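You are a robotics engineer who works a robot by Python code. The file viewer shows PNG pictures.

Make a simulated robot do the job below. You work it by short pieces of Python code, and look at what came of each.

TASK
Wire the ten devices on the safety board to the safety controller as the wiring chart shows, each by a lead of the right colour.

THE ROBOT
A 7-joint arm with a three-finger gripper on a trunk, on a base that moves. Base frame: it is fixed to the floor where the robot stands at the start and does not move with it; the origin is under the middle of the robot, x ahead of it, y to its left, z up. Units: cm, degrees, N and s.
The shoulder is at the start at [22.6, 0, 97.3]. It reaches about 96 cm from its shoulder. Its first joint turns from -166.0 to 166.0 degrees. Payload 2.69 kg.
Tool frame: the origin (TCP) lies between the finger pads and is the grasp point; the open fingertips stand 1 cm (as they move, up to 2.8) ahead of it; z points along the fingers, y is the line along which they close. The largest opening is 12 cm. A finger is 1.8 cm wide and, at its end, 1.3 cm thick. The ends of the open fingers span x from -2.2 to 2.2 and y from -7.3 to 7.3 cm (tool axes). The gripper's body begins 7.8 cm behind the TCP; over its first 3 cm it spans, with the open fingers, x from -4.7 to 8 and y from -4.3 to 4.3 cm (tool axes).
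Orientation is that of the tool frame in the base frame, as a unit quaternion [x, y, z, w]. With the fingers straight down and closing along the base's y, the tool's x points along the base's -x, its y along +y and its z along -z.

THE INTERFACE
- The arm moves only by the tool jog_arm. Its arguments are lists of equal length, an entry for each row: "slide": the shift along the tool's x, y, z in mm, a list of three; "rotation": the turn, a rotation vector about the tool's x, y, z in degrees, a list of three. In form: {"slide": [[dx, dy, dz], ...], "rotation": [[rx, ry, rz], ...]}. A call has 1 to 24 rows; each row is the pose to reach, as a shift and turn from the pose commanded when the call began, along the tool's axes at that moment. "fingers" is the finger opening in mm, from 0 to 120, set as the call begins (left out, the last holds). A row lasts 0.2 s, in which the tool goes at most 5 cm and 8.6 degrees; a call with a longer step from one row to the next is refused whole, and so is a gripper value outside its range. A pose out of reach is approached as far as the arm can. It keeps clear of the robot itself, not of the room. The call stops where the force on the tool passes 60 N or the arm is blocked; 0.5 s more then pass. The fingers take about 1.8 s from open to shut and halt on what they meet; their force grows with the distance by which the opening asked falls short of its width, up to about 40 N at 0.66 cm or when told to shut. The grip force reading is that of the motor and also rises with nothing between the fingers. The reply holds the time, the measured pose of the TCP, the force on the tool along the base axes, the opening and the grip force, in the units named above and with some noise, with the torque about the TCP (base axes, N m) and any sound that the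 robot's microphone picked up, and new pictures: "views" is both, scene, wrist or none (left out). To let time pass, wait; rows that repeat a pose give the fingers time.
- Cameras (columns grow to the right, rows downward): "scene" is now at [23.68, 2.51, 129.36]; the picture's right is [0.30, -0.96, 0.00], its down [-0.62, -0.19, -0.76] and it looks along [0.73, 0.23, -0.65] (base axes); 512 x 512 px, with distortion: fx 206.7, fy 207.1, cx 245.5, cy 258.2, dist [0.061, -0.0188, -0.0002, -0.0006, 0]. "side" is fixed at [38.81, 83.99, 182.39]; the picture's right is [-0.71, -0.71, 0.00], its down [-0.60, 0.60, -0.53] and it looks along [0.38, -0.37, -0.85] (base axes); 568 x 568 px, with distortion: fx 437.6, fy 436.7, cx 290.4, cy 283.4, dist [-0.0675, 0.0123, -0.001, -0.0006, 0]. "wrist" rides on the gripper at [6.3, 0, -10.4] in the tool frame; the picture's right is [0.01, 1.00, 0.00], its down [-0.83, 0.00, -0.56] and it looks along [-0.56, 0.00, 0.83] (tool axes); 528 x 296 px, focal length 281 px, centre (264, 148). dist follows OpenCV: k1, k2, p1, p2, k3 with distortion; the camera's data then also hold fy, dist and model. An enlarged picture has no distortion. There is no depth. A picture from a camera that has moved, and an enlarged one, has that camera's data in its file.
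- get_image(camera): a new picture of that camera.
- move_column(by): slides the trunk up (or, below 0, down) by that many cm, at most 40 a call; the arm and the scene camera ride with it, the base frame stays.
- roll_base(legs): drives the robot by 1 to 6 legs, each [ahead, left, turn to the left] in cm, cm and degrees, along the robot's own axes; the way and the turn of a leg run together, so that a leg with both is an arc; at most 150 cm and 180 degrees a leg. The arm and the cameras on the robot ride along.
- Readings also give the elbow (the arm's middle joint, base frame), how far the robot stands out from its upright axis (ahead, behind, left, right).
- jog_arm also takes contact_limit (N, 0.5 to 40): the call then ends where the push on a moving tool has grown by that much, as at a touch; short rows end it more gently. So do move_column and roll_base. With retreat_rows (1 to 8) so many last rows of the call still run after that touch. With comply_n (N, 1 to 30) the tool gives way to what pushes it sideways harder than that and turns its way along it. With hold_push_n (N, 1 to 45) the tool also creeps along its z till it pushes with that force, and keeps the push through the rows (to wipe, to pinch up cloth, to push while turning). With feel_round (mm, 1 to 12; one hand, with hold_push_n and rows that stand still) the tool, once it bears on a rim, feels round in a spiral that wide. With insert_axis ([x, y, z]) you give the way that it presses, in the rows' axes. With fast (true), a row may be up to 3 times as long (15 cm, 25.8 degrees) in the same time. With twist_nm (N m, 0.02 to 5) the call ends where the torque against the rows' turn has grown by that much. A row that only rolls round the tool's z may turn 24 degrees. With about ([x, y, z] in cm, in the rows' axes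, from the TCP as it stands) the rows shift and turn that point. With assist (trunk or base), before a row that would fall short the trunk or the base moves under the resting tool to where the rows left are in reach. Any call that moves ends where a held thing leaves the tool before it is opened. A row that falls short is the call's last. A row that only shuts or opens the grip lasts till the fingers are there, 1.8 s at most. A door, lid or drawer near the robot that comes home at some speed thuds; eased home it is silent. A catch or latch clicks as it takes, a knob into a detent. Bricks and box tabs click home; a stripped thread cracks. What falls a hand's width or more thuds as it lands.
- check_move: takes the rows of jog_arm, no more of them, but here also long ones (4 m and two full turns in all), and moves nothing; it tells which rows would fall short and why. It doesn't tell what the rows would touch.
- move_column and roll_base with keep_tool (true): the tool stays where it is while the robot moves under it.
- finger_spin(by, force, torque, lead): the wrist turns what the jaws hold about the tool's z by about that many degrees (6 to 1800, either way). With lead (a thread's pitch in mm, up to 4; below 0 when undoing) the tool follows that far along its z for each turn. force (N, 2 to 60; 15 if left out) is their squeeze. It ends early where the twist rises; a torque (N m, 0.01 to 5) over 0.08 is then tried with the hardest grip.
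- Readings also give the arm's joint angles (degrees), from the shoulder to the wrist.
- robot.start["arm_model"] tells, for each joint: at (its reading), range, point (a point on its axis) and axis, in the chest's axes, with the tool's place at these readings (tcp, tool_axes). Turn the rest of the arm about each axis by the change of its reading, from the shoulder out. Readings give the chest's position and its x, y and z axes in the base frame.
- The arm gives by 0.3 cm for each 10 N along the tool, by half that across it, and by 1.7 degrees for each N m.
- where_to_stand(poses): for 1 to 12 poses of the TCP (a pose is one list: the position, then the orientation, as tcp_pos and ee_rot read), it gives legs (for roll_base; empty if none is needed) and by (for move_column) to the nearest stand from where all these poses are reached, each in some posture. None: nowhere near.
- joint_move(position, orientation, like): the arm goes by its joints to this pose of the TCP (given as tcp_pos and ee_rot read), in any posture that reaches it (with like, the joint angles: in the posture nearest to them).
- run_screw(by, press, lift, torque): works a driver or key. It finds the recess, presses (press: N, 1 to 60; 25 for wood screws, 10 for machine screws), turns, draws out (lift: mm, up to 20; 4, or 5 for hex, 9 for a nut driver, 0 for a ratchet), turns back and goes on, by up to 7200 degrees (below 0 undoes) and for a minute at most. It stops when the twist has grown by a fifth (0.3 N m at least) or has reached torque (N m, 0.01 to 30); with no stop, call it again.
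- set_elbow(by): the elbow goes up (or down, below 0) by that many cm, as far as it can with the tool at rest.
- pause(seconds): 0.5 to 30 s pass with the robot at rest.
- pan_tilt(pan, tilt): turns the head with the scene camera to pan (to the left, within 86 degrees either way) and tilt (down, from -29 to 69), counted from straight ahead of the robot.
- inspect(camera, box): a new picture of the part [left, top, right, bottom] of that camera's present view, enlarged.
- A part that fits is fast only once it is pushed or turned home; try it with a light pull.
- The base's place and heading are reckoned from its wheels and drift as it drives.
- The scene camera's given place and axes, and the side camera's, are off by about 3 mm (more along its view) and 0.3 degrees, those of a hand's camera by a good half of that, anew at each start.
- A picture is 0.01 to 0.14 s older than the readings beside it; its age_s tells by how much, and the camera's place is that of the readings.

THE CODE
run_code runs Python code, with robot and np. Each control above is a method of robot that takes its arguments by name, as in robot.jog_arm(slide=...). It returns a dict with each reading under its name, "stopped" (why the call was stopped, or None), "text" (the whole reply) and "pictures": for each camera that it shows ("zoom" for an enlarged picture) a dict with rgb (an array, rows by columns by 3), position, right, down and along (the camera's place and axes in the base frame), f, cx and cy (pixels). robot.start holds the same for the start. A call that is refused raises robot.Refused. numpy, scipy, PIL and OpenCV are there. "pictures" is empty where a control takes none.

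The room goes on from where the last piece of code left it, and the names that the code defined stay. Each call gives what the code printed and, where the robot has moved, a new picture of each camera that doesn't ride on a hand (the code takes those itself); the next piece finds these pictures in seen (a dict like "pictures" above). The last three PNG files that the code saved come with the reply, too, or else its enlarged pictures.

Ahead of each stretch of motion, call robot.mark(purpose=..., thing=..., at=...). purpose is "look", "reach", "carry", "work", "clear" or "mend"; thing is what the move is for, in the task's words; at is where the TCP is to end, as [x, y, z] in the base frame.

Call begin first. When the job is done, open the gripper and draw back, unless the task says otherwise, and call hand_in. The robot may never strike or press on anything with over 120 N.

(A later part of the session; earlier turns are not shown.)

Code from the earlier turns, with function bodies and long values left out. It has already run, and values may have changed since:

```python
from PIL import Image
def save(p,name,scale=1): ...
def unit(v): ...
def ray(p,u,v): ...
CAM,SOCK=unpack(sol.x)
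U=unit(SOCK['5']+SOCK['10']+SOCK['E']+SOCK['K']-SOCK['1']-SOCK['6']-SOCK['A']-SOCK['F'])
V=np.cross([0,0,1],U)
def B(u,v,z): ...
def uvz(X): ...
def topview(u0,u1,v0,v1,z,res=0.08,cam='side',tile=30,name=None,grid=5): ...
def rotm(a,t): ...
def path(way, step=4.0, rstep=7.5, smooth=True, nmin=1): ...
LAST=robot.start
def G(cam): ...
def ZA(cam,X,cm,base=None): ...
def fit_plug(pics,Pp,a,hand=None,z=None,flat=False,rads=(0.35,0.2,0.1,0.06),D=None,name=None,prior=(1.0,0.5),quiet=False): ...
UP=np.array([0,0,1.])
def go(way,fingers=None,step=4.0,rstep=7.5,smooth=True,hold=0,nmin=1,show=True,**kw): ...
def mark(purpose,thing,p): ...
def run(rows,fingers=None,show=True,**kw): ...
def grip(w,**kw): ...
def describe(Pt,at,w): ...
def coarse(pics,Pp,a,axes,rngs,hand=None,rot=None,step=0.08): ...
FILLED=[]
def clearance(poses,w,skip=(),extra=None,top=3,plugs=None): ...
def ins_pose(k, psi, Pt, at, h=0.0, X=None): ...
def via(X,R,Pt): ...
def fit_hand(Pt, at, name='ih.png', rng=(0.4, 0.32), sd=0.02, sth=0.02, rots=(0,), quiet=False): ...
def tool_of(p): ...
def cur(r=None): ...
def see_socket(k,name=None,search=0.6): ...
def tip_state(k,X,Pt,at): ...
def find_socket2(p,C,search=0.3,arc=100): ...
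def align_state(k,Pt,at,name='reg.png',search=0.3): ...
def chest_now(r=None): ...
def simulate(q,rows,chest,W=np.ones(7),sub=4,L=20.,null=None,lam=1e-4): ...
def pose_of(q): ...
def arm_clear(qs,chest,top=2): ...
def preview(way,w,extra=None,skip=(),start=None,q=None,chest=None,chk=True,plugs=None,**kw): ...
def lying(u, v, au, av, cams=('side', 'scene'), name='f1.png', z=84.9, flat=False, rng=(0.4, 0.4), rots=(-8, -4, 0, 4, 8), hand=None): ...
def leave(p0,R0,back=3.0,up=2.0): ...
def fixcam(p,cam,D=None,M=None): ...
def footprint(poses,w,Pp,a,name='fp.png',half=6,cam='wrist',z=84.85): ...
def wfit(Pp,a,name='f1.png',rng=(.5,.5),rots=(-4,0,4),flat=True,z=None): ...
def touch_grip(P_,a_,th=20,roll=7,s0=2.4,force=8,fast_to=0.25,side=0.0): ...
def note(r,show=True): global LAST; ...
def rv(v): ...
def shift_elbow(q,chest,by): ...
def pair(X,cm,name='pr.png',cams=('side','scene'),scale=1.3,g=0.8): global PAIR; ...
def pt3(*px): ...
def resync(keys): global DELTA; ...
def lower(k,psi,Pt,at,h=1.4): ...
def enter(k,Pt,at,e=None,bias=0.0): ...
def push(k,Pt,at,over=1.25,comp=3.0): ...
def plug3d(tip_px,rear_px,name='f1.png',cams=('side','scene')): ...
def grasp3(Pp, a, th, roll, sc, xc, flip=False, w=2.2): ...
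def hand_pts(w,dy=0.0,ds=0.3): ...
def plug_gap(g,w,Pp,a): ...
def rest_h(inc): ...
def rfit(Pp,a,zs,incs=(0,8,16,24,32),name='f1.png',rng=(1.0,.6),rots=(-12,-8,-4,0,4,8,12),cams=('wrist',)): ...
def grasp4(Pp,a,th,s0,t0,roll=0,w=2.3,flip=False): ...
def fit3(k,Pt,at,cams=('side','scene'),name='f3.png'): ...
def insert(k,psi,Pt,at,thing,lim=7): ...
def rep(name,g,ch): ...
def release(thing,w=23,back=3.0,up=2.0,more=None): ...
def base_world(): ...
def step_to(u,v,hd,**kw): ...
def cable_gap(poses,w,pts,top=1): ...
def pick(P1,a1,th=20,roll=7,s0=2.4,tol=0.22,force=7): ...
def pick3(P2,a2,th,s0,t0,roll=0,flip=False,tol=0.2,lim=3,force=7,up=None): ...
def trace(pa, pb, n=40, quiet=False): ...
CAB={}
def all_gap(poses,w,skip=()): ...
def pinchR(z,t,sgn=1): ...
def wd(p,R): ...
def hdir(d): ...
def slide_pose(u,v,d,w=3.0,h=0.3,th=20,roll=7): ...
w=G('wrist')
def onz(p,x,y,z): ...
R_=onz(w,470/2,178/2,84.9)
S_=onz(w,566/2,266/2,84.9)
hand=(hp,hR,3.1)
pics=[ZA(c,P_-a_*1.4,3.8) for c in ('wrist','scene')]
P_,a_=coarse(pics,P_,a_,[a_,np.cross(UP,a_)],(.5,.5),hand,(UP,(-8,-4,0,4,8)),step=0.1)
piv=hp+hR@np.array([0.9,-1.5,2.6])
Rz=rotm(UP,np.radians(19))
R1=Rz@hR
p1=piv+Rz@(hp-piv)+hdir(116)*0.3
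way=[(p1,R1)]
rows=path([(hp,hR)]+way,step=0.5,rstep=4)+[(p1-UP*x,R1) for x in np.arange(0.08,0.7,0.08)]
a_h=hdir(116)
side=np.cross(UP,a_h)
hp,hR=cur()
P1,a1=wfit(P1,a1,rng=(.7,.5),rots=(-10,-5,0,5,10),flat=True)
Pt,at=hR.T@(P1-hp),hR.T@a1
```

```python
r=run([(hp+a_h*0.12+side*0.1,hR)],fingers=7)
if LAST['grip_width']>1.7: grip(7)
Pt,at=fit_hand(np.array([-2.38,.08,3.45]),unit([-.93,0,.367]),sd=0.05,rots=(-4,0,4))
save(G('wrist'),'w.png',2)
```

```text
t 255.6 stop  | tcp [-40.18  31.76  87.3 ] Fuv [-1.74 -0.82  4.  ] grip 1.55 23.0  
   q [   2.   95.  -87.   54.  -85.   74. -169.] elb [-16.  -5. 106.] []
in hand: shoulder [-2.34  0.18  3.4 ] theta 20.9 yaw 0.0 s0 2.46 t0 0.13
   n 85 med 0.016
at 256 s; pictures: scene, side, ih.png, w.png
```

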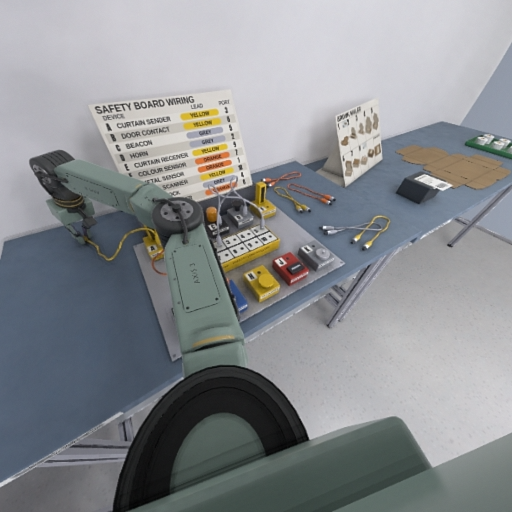

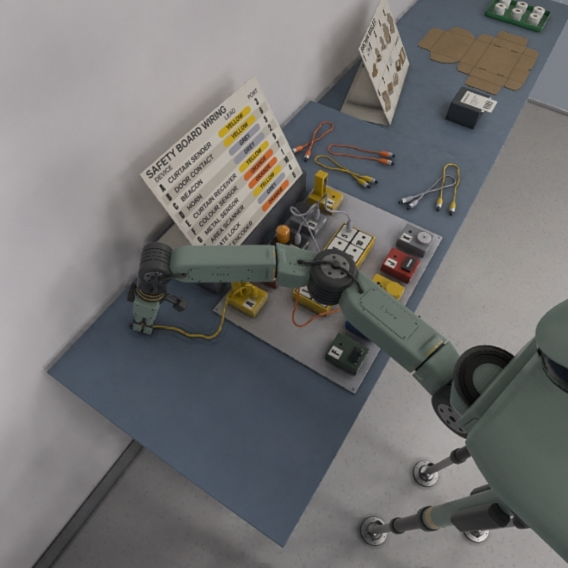

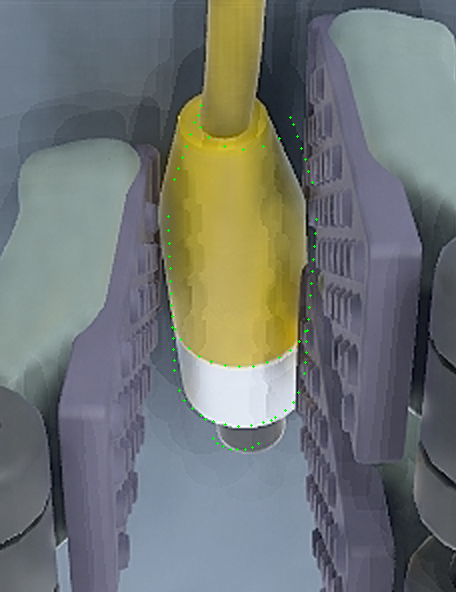

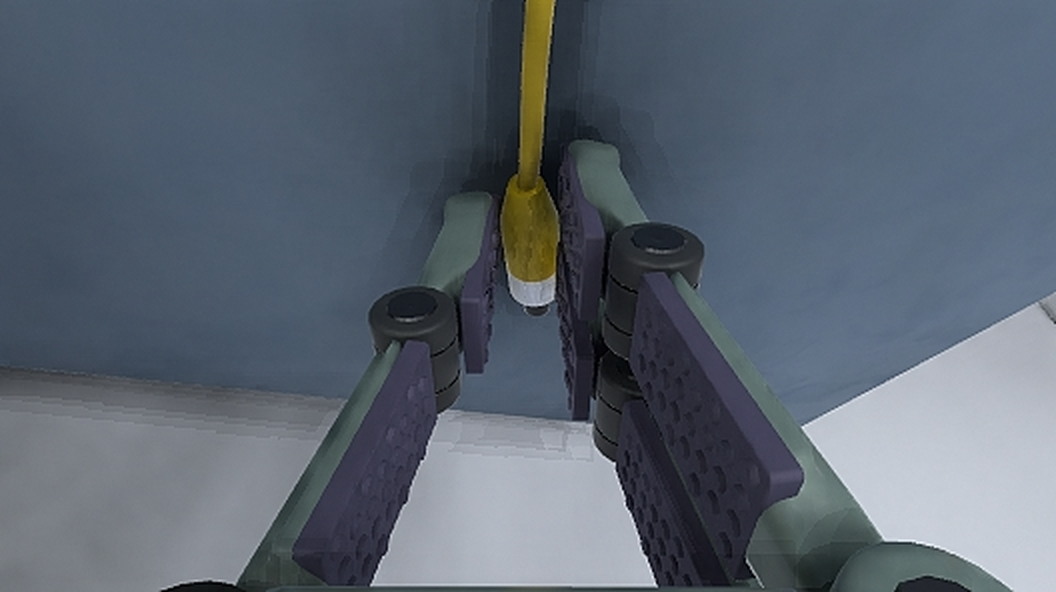

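```python
best=None
for yw in (0,3,6):
    a0=unit([-.93,np.sin(np.radians(yw)),.36]); Pt_,at_=fit_hand(np.array([-2.34,.15,3.4]),a0,sd=0.05,name='ih%d.png'%yw)
Image.fromarray(np.hstack([np.array(Image.open('ih%d.png'%y)) for y in (0,3,6)])).save('ih.png')
```

```text
in hand: shoulder [-2.3   0.17  3.3 ] theta 19.9 yaw 0.0 s0 2.39 t0 0.16
   n 83 med 0.023
in hand: shoulder [-2.39  0.26  3.45] theta 20.9 yaw 4.0 s0 2.54 t0 0.10
   n 89 med 0.007
in hand: shoulder [-2.39  0.26  3.45] theta 20.6 yaw 4.0 s0 2.54 t0 0.09
   n 90 med 0.008
at 256 s; pictures: ih3.png, ih6.png, ih.png
```

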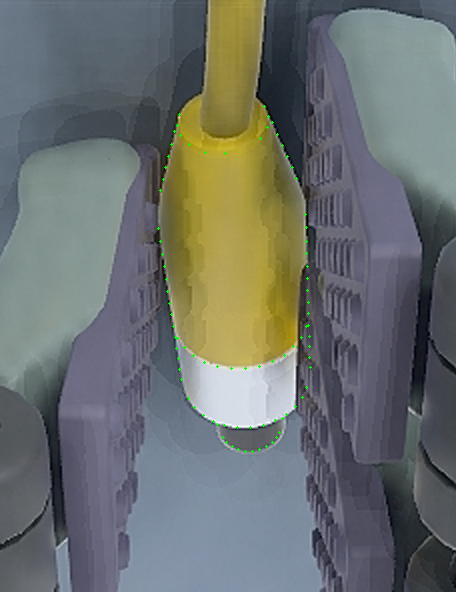

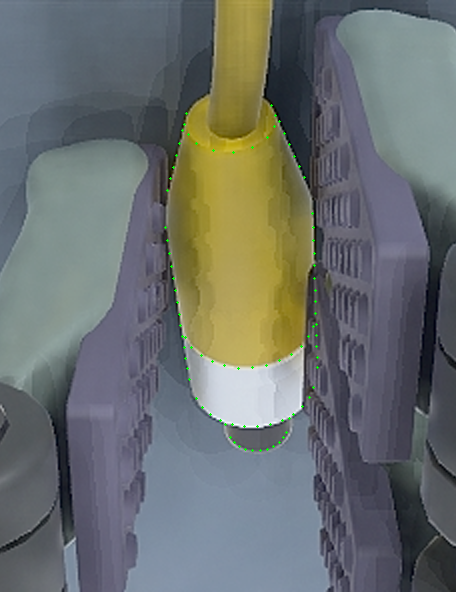

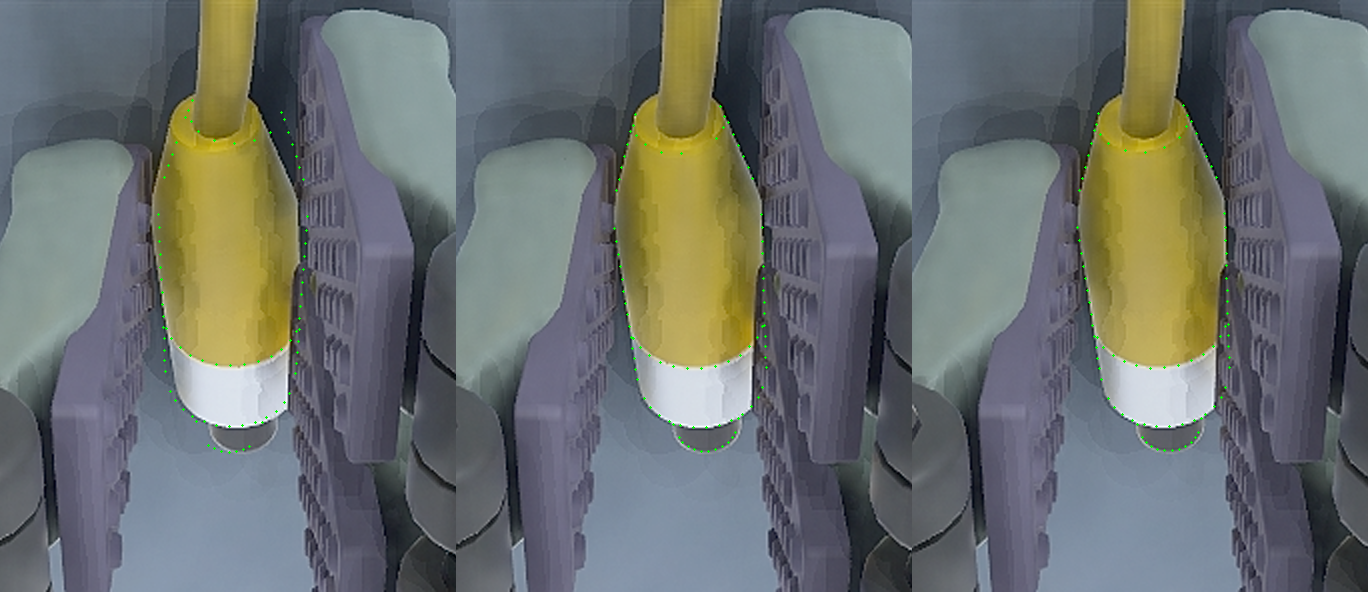

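```python
Pt,at=Pt_,at_
r=robot.get_image(camera='wrist'); print([k for k in r], r.get('grip_width'), r.get('grip_force'))
p0,R0=cur(); ch=chest_now()
for psi in (20,30,40,50):
    g=ins_pose('3',psi,Pt,at); rep('ins3 %d'%psi,g,ch); print(clearance([g],1.5),all_gap([g,(g[0]+UP*5,g[1]),(g[0]+UP*10,g[1])],1.5,skip=('Y1',)))
for k in ('C5','D2'): print(k,[tuple(uvz(y).round(0).tolist()) for y in CAB[k][::4]])
```

```text
['stopped', 'text', 'taken', 'pictures'] None None
ins3 20 | + [50, 60, 70, 80, 90, 100] [106  98 -97 128 -38  17 -50] | - [50] [100] [106  98 -97 128 142 -17 130]
[('ctrl', 0.31), ('plug2', 2.3), ('devH', 2.93)] [(1.2, 'C5', [2.9, 2.7, 3.8]), (2.8, 'D2', [0.4, -3.4, 5.5])]
ins3 30 | + [50, 60, 70, 80, 90, 100] [102  97 -97 120 -22  30 -69] | - [50] [100] [102  97 -97 120 158 -30 111]
[('ctrl', 0.31), ('plug2', 2.43), ('devJ', 3.17)] [(1.0, 'C5', [2.7, 3.0, 3.3]), (3.0, 'D2', [2.3, -4.5, 4.4])]
ins3 40 | + [50, 60, 70, 80, 90, 100] [ 98  97 -97 112 -16  42 -77] | - [50] [100] [ 99  89 -92 112 150 -46 114]
[('ctrl', 0.31), ('plug2', 2.65), ('devJ', 3.38)] [(1.0, 'C5', [2.6, 3.3, 2.8]), (3.2, 'D2', [2.6, -4.0, 5.0])]
ins3 50 | + [50, 60, 70, 80, 90, 100] [ 92  97 -98 103 -14  55 -82] | - [50] [100] [ 93  89 -92 103 155 -58 106]
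[('ctrl', 0.31), ('plug5', 2.16), ('plug2', 2.94)] [(1.1, 'C5', [2.5, 3.4, 2.2]), (3.5, 'D2', [2.9, -3.3, 5.6])]
C5 [(-0.0, 12.0, 92.0), (1.0, 12.0, 96.0), (2.0, 10.0, 99.0), (4.0, 9.0, 102.0), (4.0, 7.0, 105.0), (2.0, 6.0, 105.0), (3.0, 6.0, 102.0), (5.0, 6.0, 99.0), (8.0, 4.0, 98.0), (10.0, 3.0, 95.0)]
D2 [(-5.0, 2.0, 93.0), (-4.0, 4.0, 96.0), (-3.0, 7.0, 98.0), (-1.0, 9.0, 99.0), (0.0, 13.0, 100.0), (-2.0, 13.0, 102.0), (-0.0, 11.0, 100.0), (3.0, 11.0, 98.0), (6.0, 12.0, 97.0), (9.0, 12.0, 95.0)]
at 256 s; pictures: none, as the robot has not moved
```

```python
def swing_roll(R0,R1,sign):
    z0,z1=R0[:,2],R1[:,2]; ax=unit(np.cross(z0,z1)); an=np.arccos(np.clip(z0@z1,-1,1)); M=(rotm(ax,an)@R0).T@R1; ro=np.arctan2(M[1,0],M[0,0])
    if sign and ro*sign<0: ro+=sign*2*np.pi
    print('swing %.0f roll %.0f'%(np.degrees(an),np.degrees(ro)))
    return lambda fs,fr: rotm(ax,an*fs)@R0@rotm([0,0,1],ro*fr)
psi=35; ip,iR=ins_pose('3',psi,Pt,at); f=swing_roll(R0,iR,+1)
way=[(p0+UP*3-hdir(125)*1.5,R0),via(B(-36,27,99),f(.1,.08),Pt),via(B(-26,21,109),f(.25,.3),Pt),via(B(-14,14,112),f(.45,.58),Pt),via(B(-4.5,4.5,109.5),f(.75,.86),Pt),via(B(-1,0.8,101),f(.95,1),Pt),(ip+UP*3.3,iR)]
for p,R in way: print(uvz(p+R@Pt).round(0),((R@at)@np.c_[U,V,UP]).round(2),'rear-A %.1f'%np.linalg.norm(p+R@(Pt-at*4)-SOCK['A']-UP*4))
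preview(way,1.5)
rows=path([(p0,R0)]+way); print(len(rows),all_gap(rows,1.5,skip=('Y1',)))
```

```text
swing 49 roll 172
[-41.  34.  88.] [-0.5   0.87 -0.  ] rear-A 26.3
[-36.  27.  99.] [-0.29  0.96  0.05] rear-A 19.4
[-26.  21. 109.] [ 0.29  0.96 -0.06] rear-A 19.0
[-14.  14. 112.] [ 0.69  0.55 -0.47] rear-A 22.0
[ -4.   5. 110.] [ 0.4   0.09 -0.91] rear-A 26.6
[ -1.   1. 101.] [ 0.02 -0.04 -1.  ] rear-A 25.7
[ 0.  2. 92.] [-0. -0. -1.] rear-A 23.0
 hand [('chart', 2.91), ('plug2', 3.02), ('table', 3.6)] arm [('chart', 3.6), ('plugG', 7.6)] 
 q end [ 98.  72. -76. 116. -57.  55. -40.] elbow [  9. -52.  92.] lowest [  9. -52.  92.] q1max 98.0 q4max 117.0 q6 55.0 80.0 maxstep 7.0 miss 0.00
24 every row is in reach
29 [(2.5, 'C5', [3.0, 4.5, 3.9]), (2.9, 'D2', [1.6, -3.1, 5.6])]
at 256 s; pictures: scene, side
```

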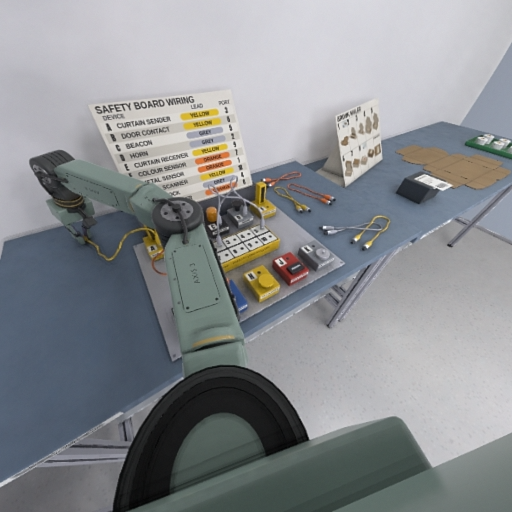

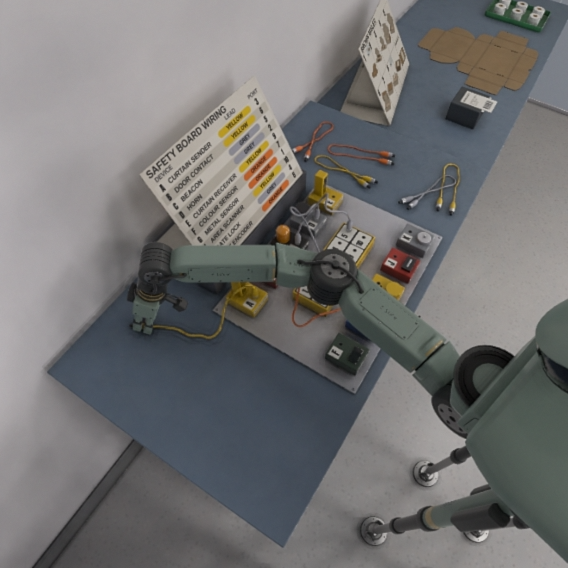

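```python
mark('carry','yellow lead of device A to port 3',ip+UP*3.3)
r=go(way[:5],step=3.5)
pair(B(-14,8,100),20)
save(G('wrist'),'w.png',2)
```

```text
t 260.9 stop  | tcp [ -4.38   2.16 113.36] Fuv [-0.33 -0.95 -1.7 ] grip 1.49 25.6  
   q [ 85.  95. -56. 110. -52.  65. -40.] elb [ 12. -45. 108.] []
   err [ 0.04 -0.43 -0.21] 0.49
at 261 s; pictures: scene, side, pr.png, w.png
```

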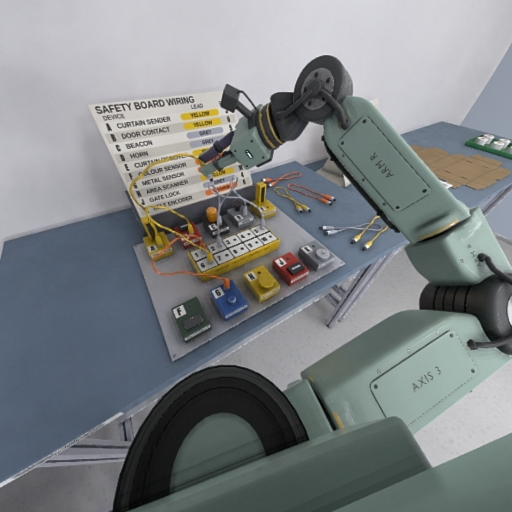

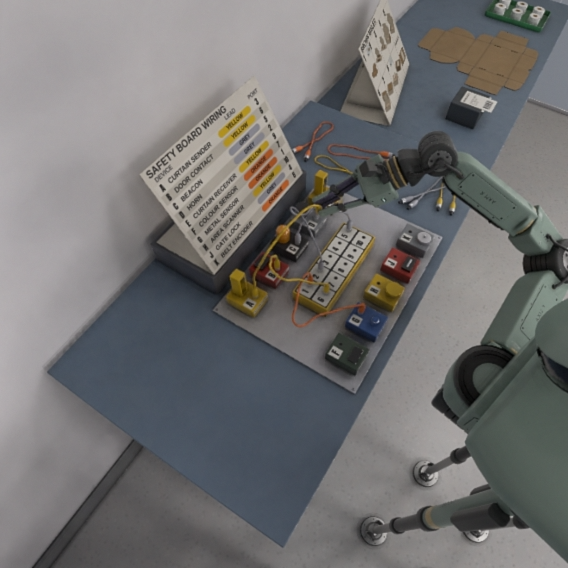

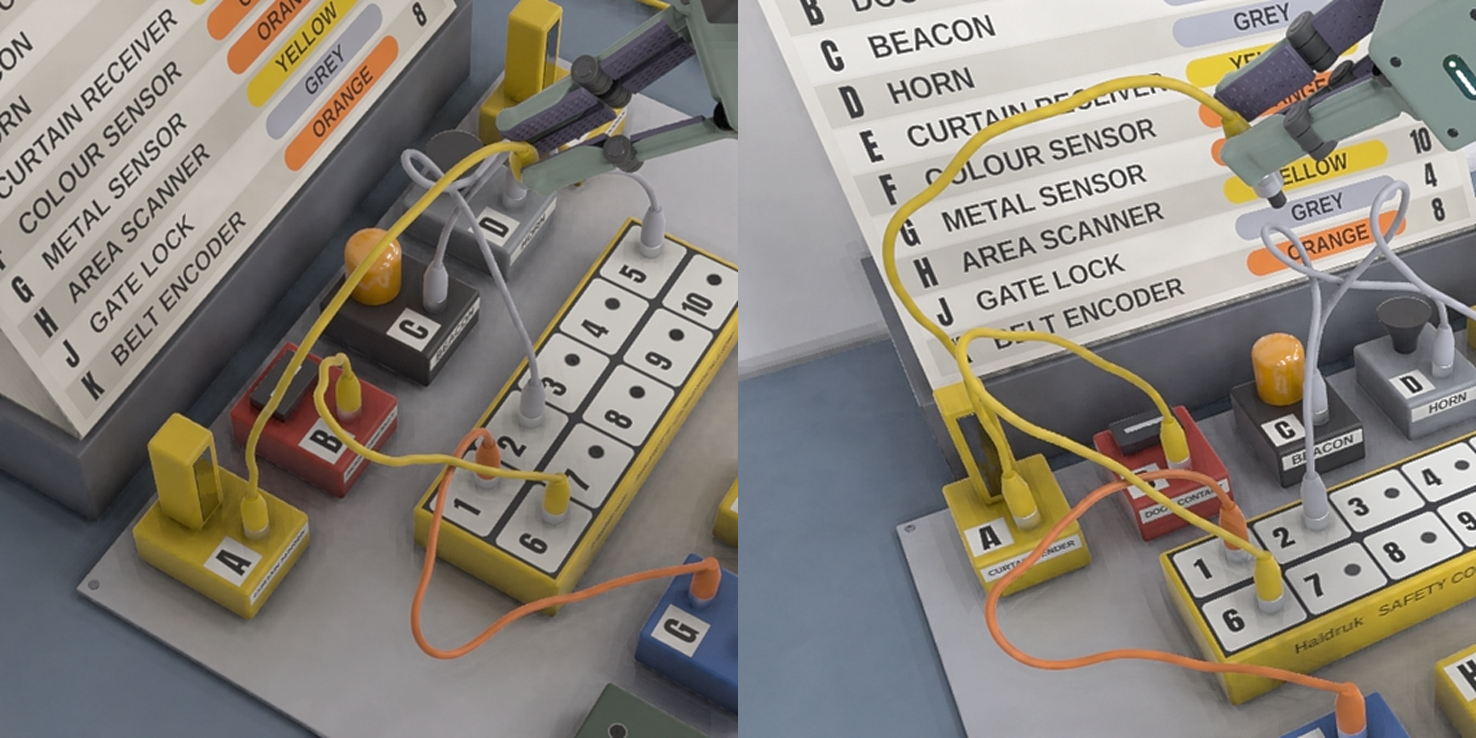

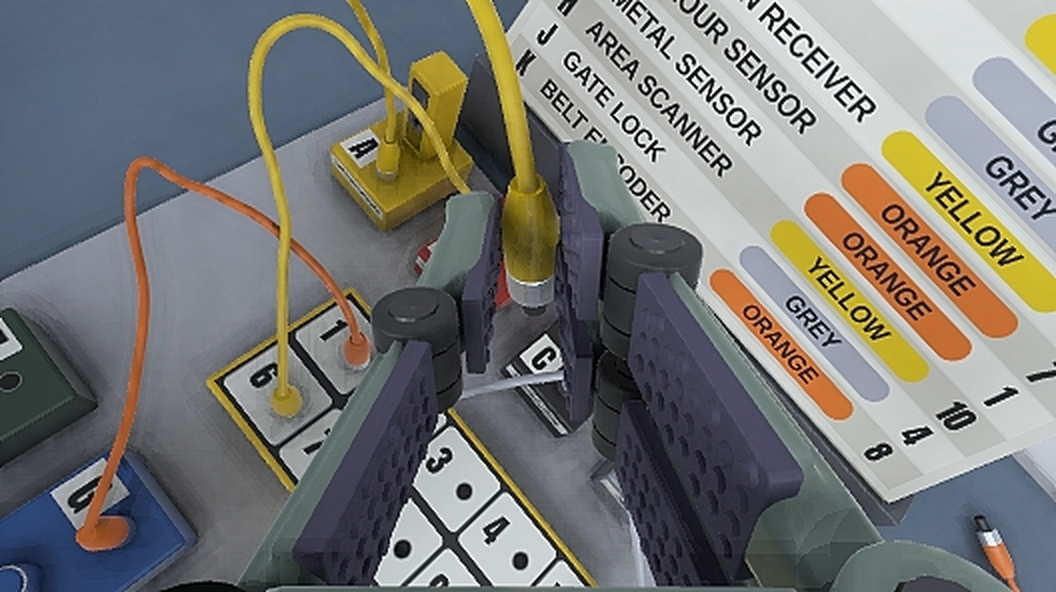

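```python
w2=way[5:]; preview(w2,1.5,chk=False)
r=go(w2,step=3)
Pt,at=fit_hand(Pt,at,sd=.03)
resync(['3','4','8','7'])
Pt,at=fit3('3',Pt,at)
```

```text
hand [('plug2', 3.02), ('ctrl', 3.61), ('plug5', 4.54)] arm [('fJ', 9.2), ('fK', 9.4)] 
 q end [ 98.  71. -76. 116. -58.  55. -39.] elbow [  9. -51.  92.] lowest [  9. -51.  92.] q1max 98.0 q4max 117.0 q6 55.0 64.0 maxstep 4.0 miss 0.00
t 262.9 stop  | tcp [ 1.21  0.71 95.76] Fuv [-0.64  0.77 -0.6 ] grip 1.49 25.7  
   q [ 98.  73. -75. 116. -56.  54. -39.] elb [ 10. -51.  92.] []
   err [ 0.26 -0.05  0.42] 0.1
in hand: shoulder [-2.44  0.2   3.48] theta 20.3 yaw 2.7 s0 2.59 t0 0.06
   n 90 med 0.01
   3 [ 0.07 -0.02] 0.73
   4 [-0.63 -0.32] 0.08
   8 [0.09 0.  ] 0.85
   7 [ 0.09 -0.02] 1.02
   shift [ 0.07 -0.   -0.04]
   side socket 3 off [-0.   -0.01] score 0.73
   scene socket 3 off [-0.03 -0.02] score 0.63
plug [-0.41  2.64 92.25] dir [-0.02 -0.01 -1.  ] [(90, 0.014), (65, 0.018), (51, 0.008)]
in hand: shoulder [-2.42  0.21  3.44] theta 20.7 yaw 2.9 s0 2.56 t0 0.10
at 263 s; pictures: scene, side, ih.png, f3.png
```

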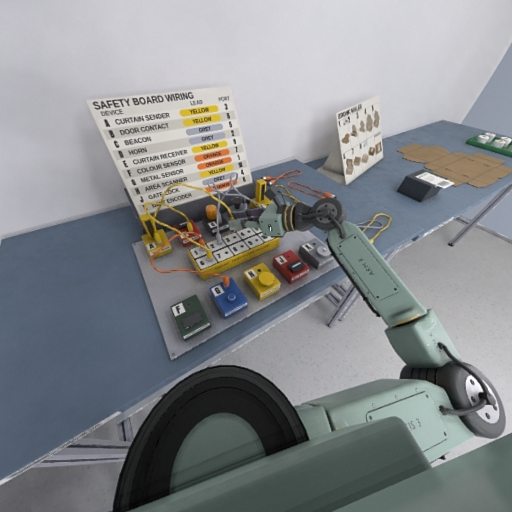

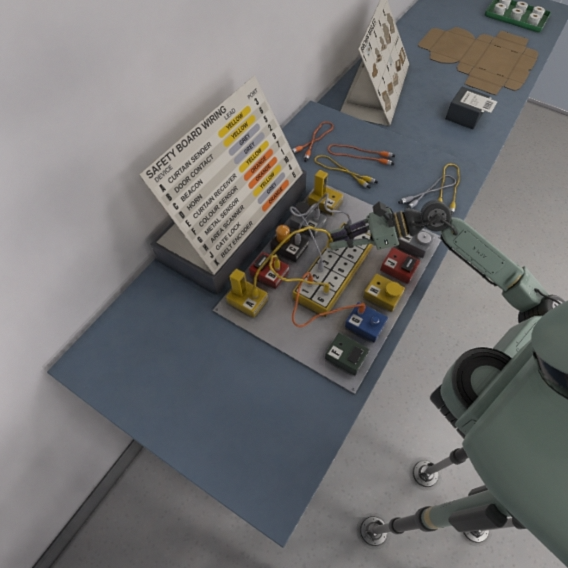

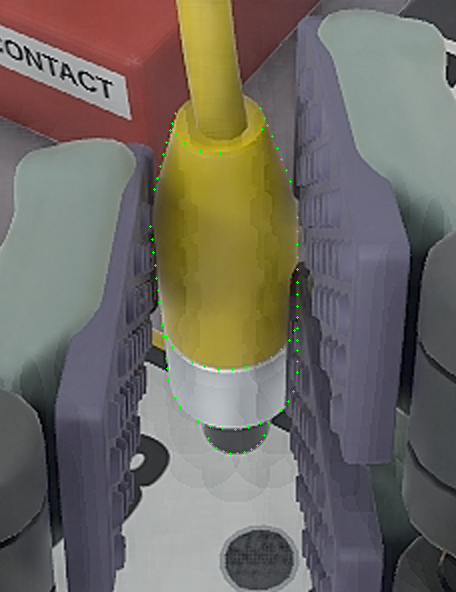

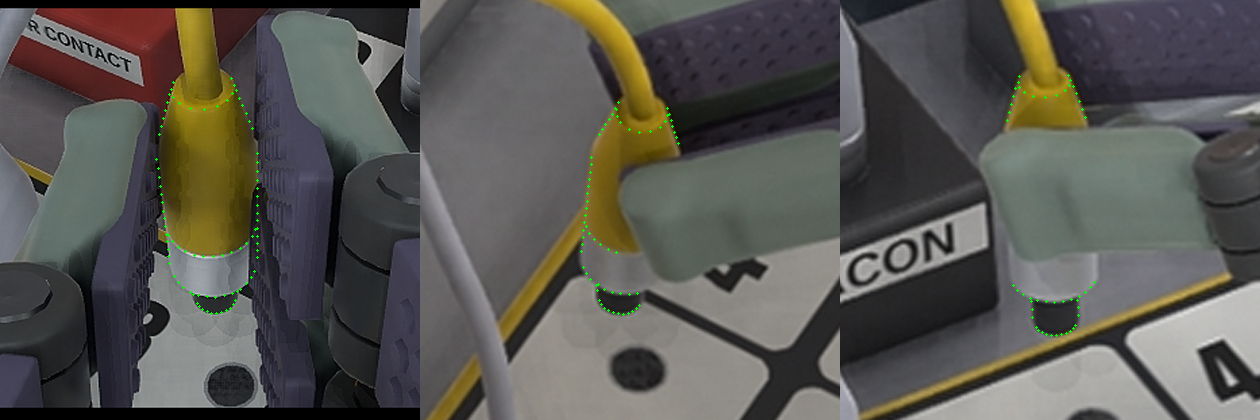

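```python
ok=insert('3',psi,Pt,at,'yellow lead of device A into port 3'); print(ok,FILLED)
pair(SOCK['3']+UP*2,6)
```

```text
t 265.5 stop stopped in row 11: the force on the tool changed by as much as was ask | tcp [ 1.61  0.4  93.3 ] Fuv [-0.39  0.5   1.2 ] grip 1.49 24.8  
   q [ 99.  71. -77. 116. -58.  55. -42.] elb [  9. -52.  90.] []
   shoulder - socket [0.27 0.03 1.14]
False ['A', 'C', '5', '2', 'D', '1', 'G', 'B', '6']
at 266 s; pictures: scene, side, pr.png
```

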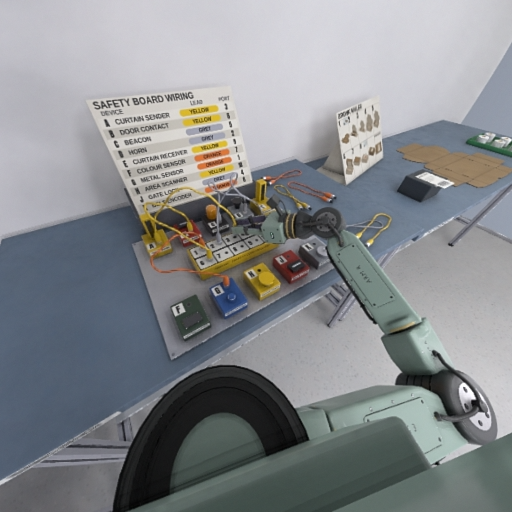

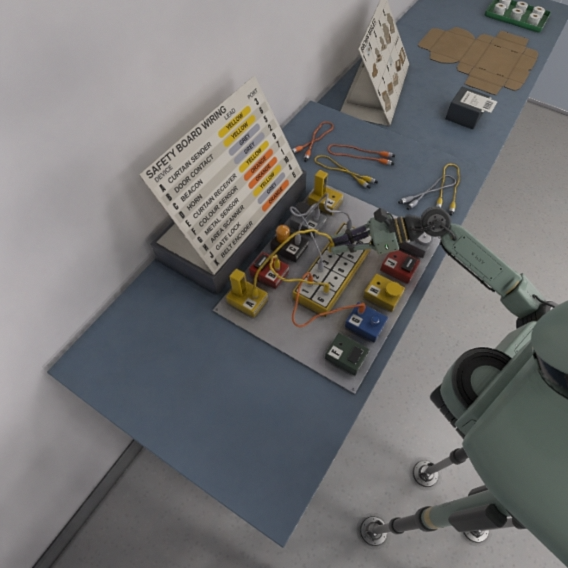

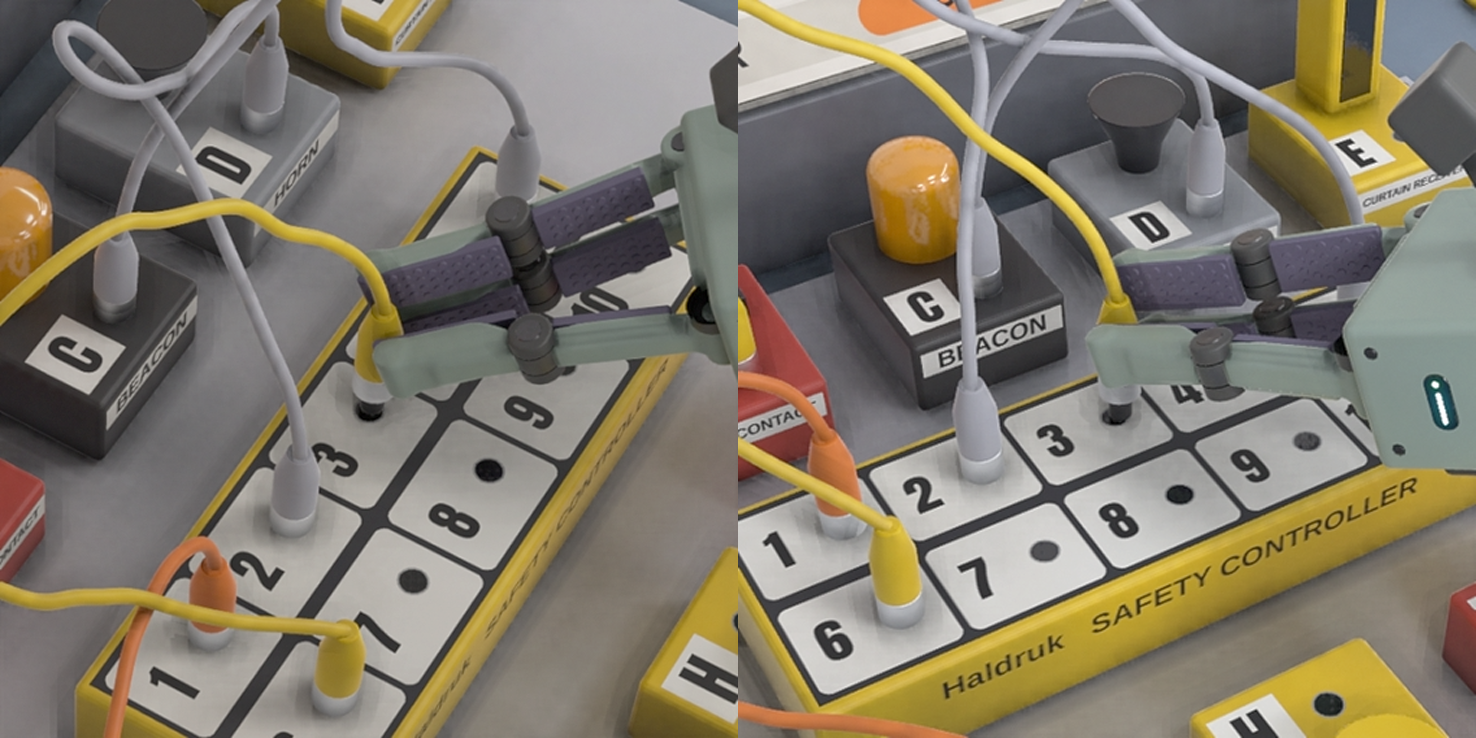

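```python
Pt,at=fit3('3',Pt,at)
hp,hR=cur(); print((hp+hR@(Pt+at*1.04)-SOCK['3'])@np.c_[U,V,UP])
def reenter(k,psi,Pt,at,lim=7):
    ip,iR=ins_pose(k,psi,Pt,at)
    rows=[(ip+UP*1.3,iR)]*2+[(ip+UP*h,iR) for h in np.arange(1.17,-0.25,-0.13)]
    r=run(rows,contact_limit=lim); hp,hR=cur(); d=(hp+hR@Pt-SOCK[k])@np.c_[U,V,UP]; print('   shoulder - socket',d)
    if d[2]<0.78: return push(k,Pt,at)
    return False
ok=reenter('3',psi,Pt,at); print(ok,FILLED)
pair(SOCK['3']+UP*2,6)
```

```text
side socket 3 off [-0.03 -0.03] score 0.85
   scene socket 3 off [-0.04 -0.02] score 0.63
plug [ 0.22  2.29 89.96] dir [-0.03 -0.02 -1.  ] [(90, 0.019), (65, 0.019), (53, 0.041)]
in hand: shoulder [-2.43  0.14  3.45] theta 20.3 yaw 1.0 s0 2.56 t0 0.09
[ 0.19 -0.03  0.09]
t 268.3 stop stopped in row 11: the force on the tool changed by as much as was ask | tcp [ 1.51  0.32 92.73] Fuv [ 0.31  0.44 -1.5 ] grip 1.43 24.5  
   q [ 99.  69. -77. 116. -58.  55. -45.] elb [  8. -52.  89.] []
   shoulder - socket [ 0.05 -0.04  0.45]
t 271.0 stop  | tcp [ 1.58  0.36 92.18] Fuv [ 1.21 -1.42 -4.4 ] grip 1.43 24.1 HEARD snap 
   q [ 99.  69. -78. 116. -59.  55. -45.] elb [  8. -51.  89.] []
   shoulder - socket [ 0.11 -0.08 -0.07] lean [ 0.19 -0.13]
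True ['A', 'C', '5', '2', 'D', '1', 'G', 'B', '6', '3']
at 271 s; pictures: scene, side, f3.png, pr.png
```

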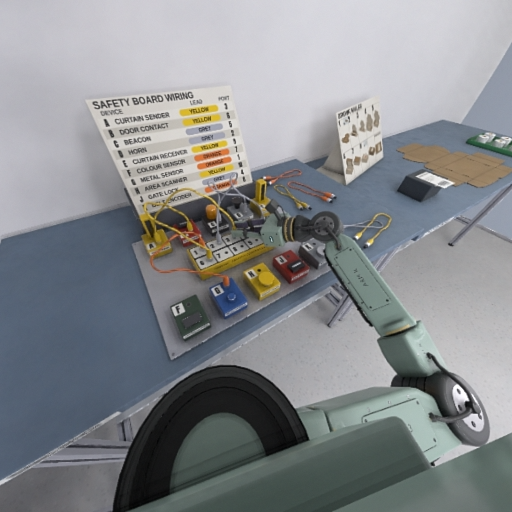

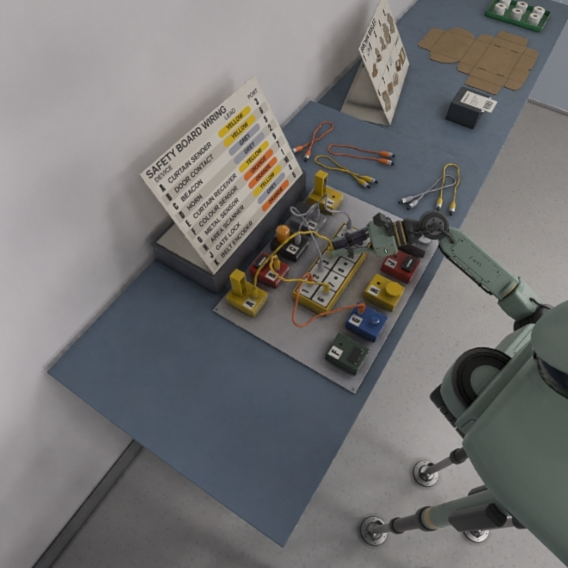

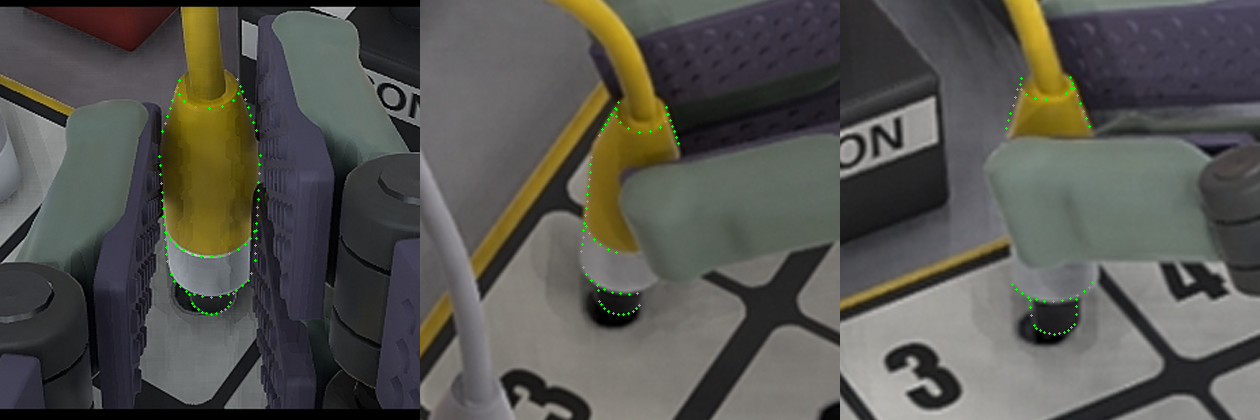

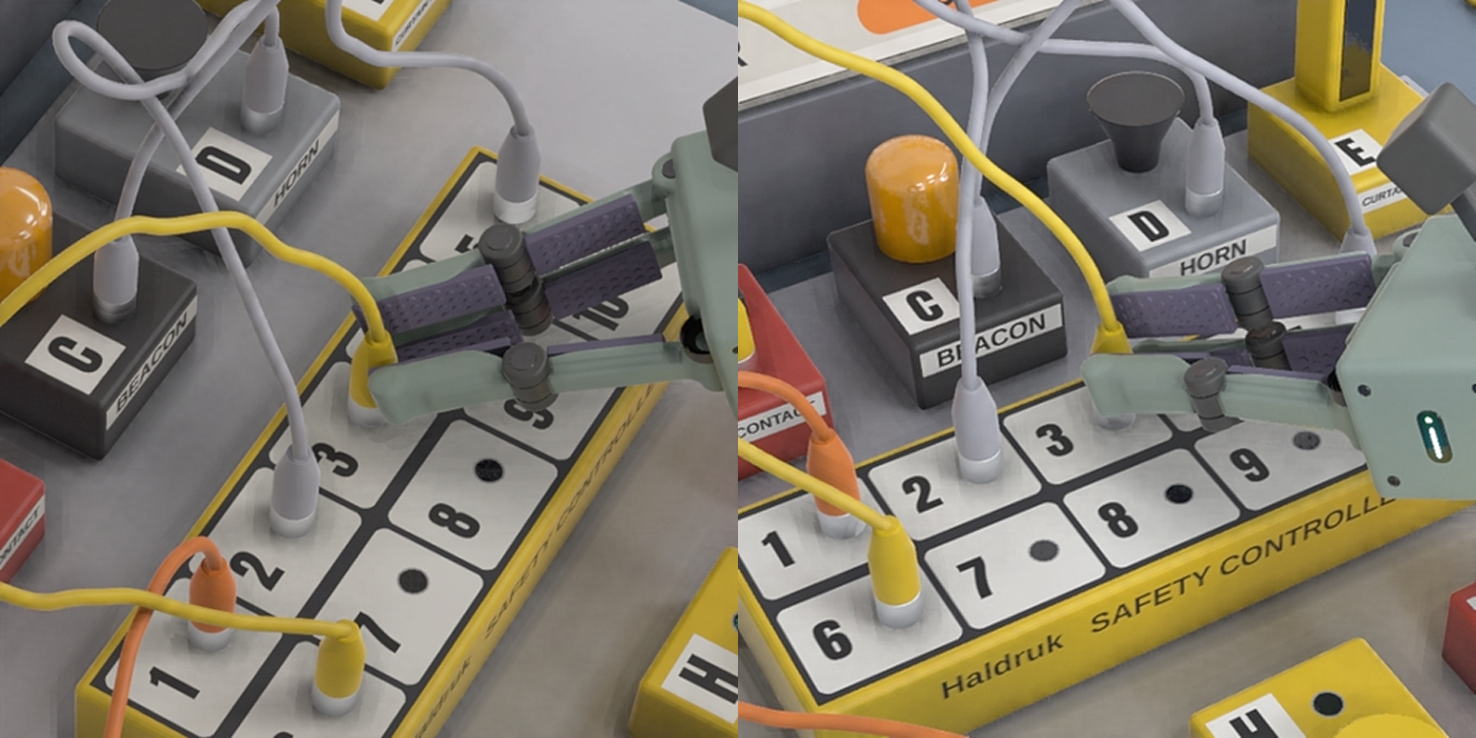

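```python
topview(16,66,-26,46,84.9,res=0.06,name='tv.png');
```

```text
at 271 s; pictures: tv.png
```

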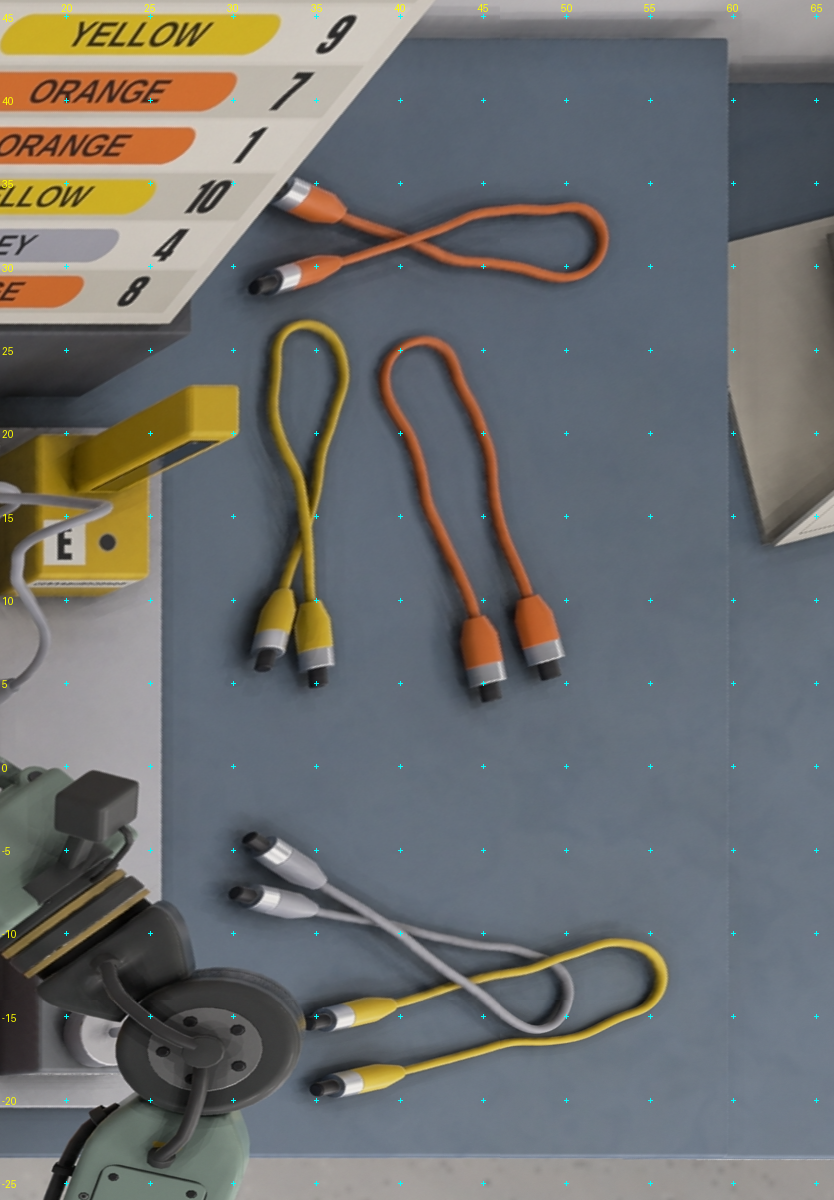

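```python
a=ZA('side',B(44,-12,85),9); b=ZA('side',B(35,13,85),9); c=ZA('side',B(40,32,85),10)
Image.fromarray(np.hstack([(255*(p['rgb']/255.)**0.8).astype(np.uint8) for p in (a,b,c)])).save('z.png')
a=ZA('scene',B(44,-12,85),10); b=ZA('scene',B(37,13,85),10); c=ZA('scene',B(38,32,85),10)
Image.fromarray(np.hstack([(255*(p['rgb']/255.)**0.8).astype(np.uint8) for p in (a,b,c)])).save('z2.png')
```

```text
at 271 s; pictures: z.png, z2.png
```

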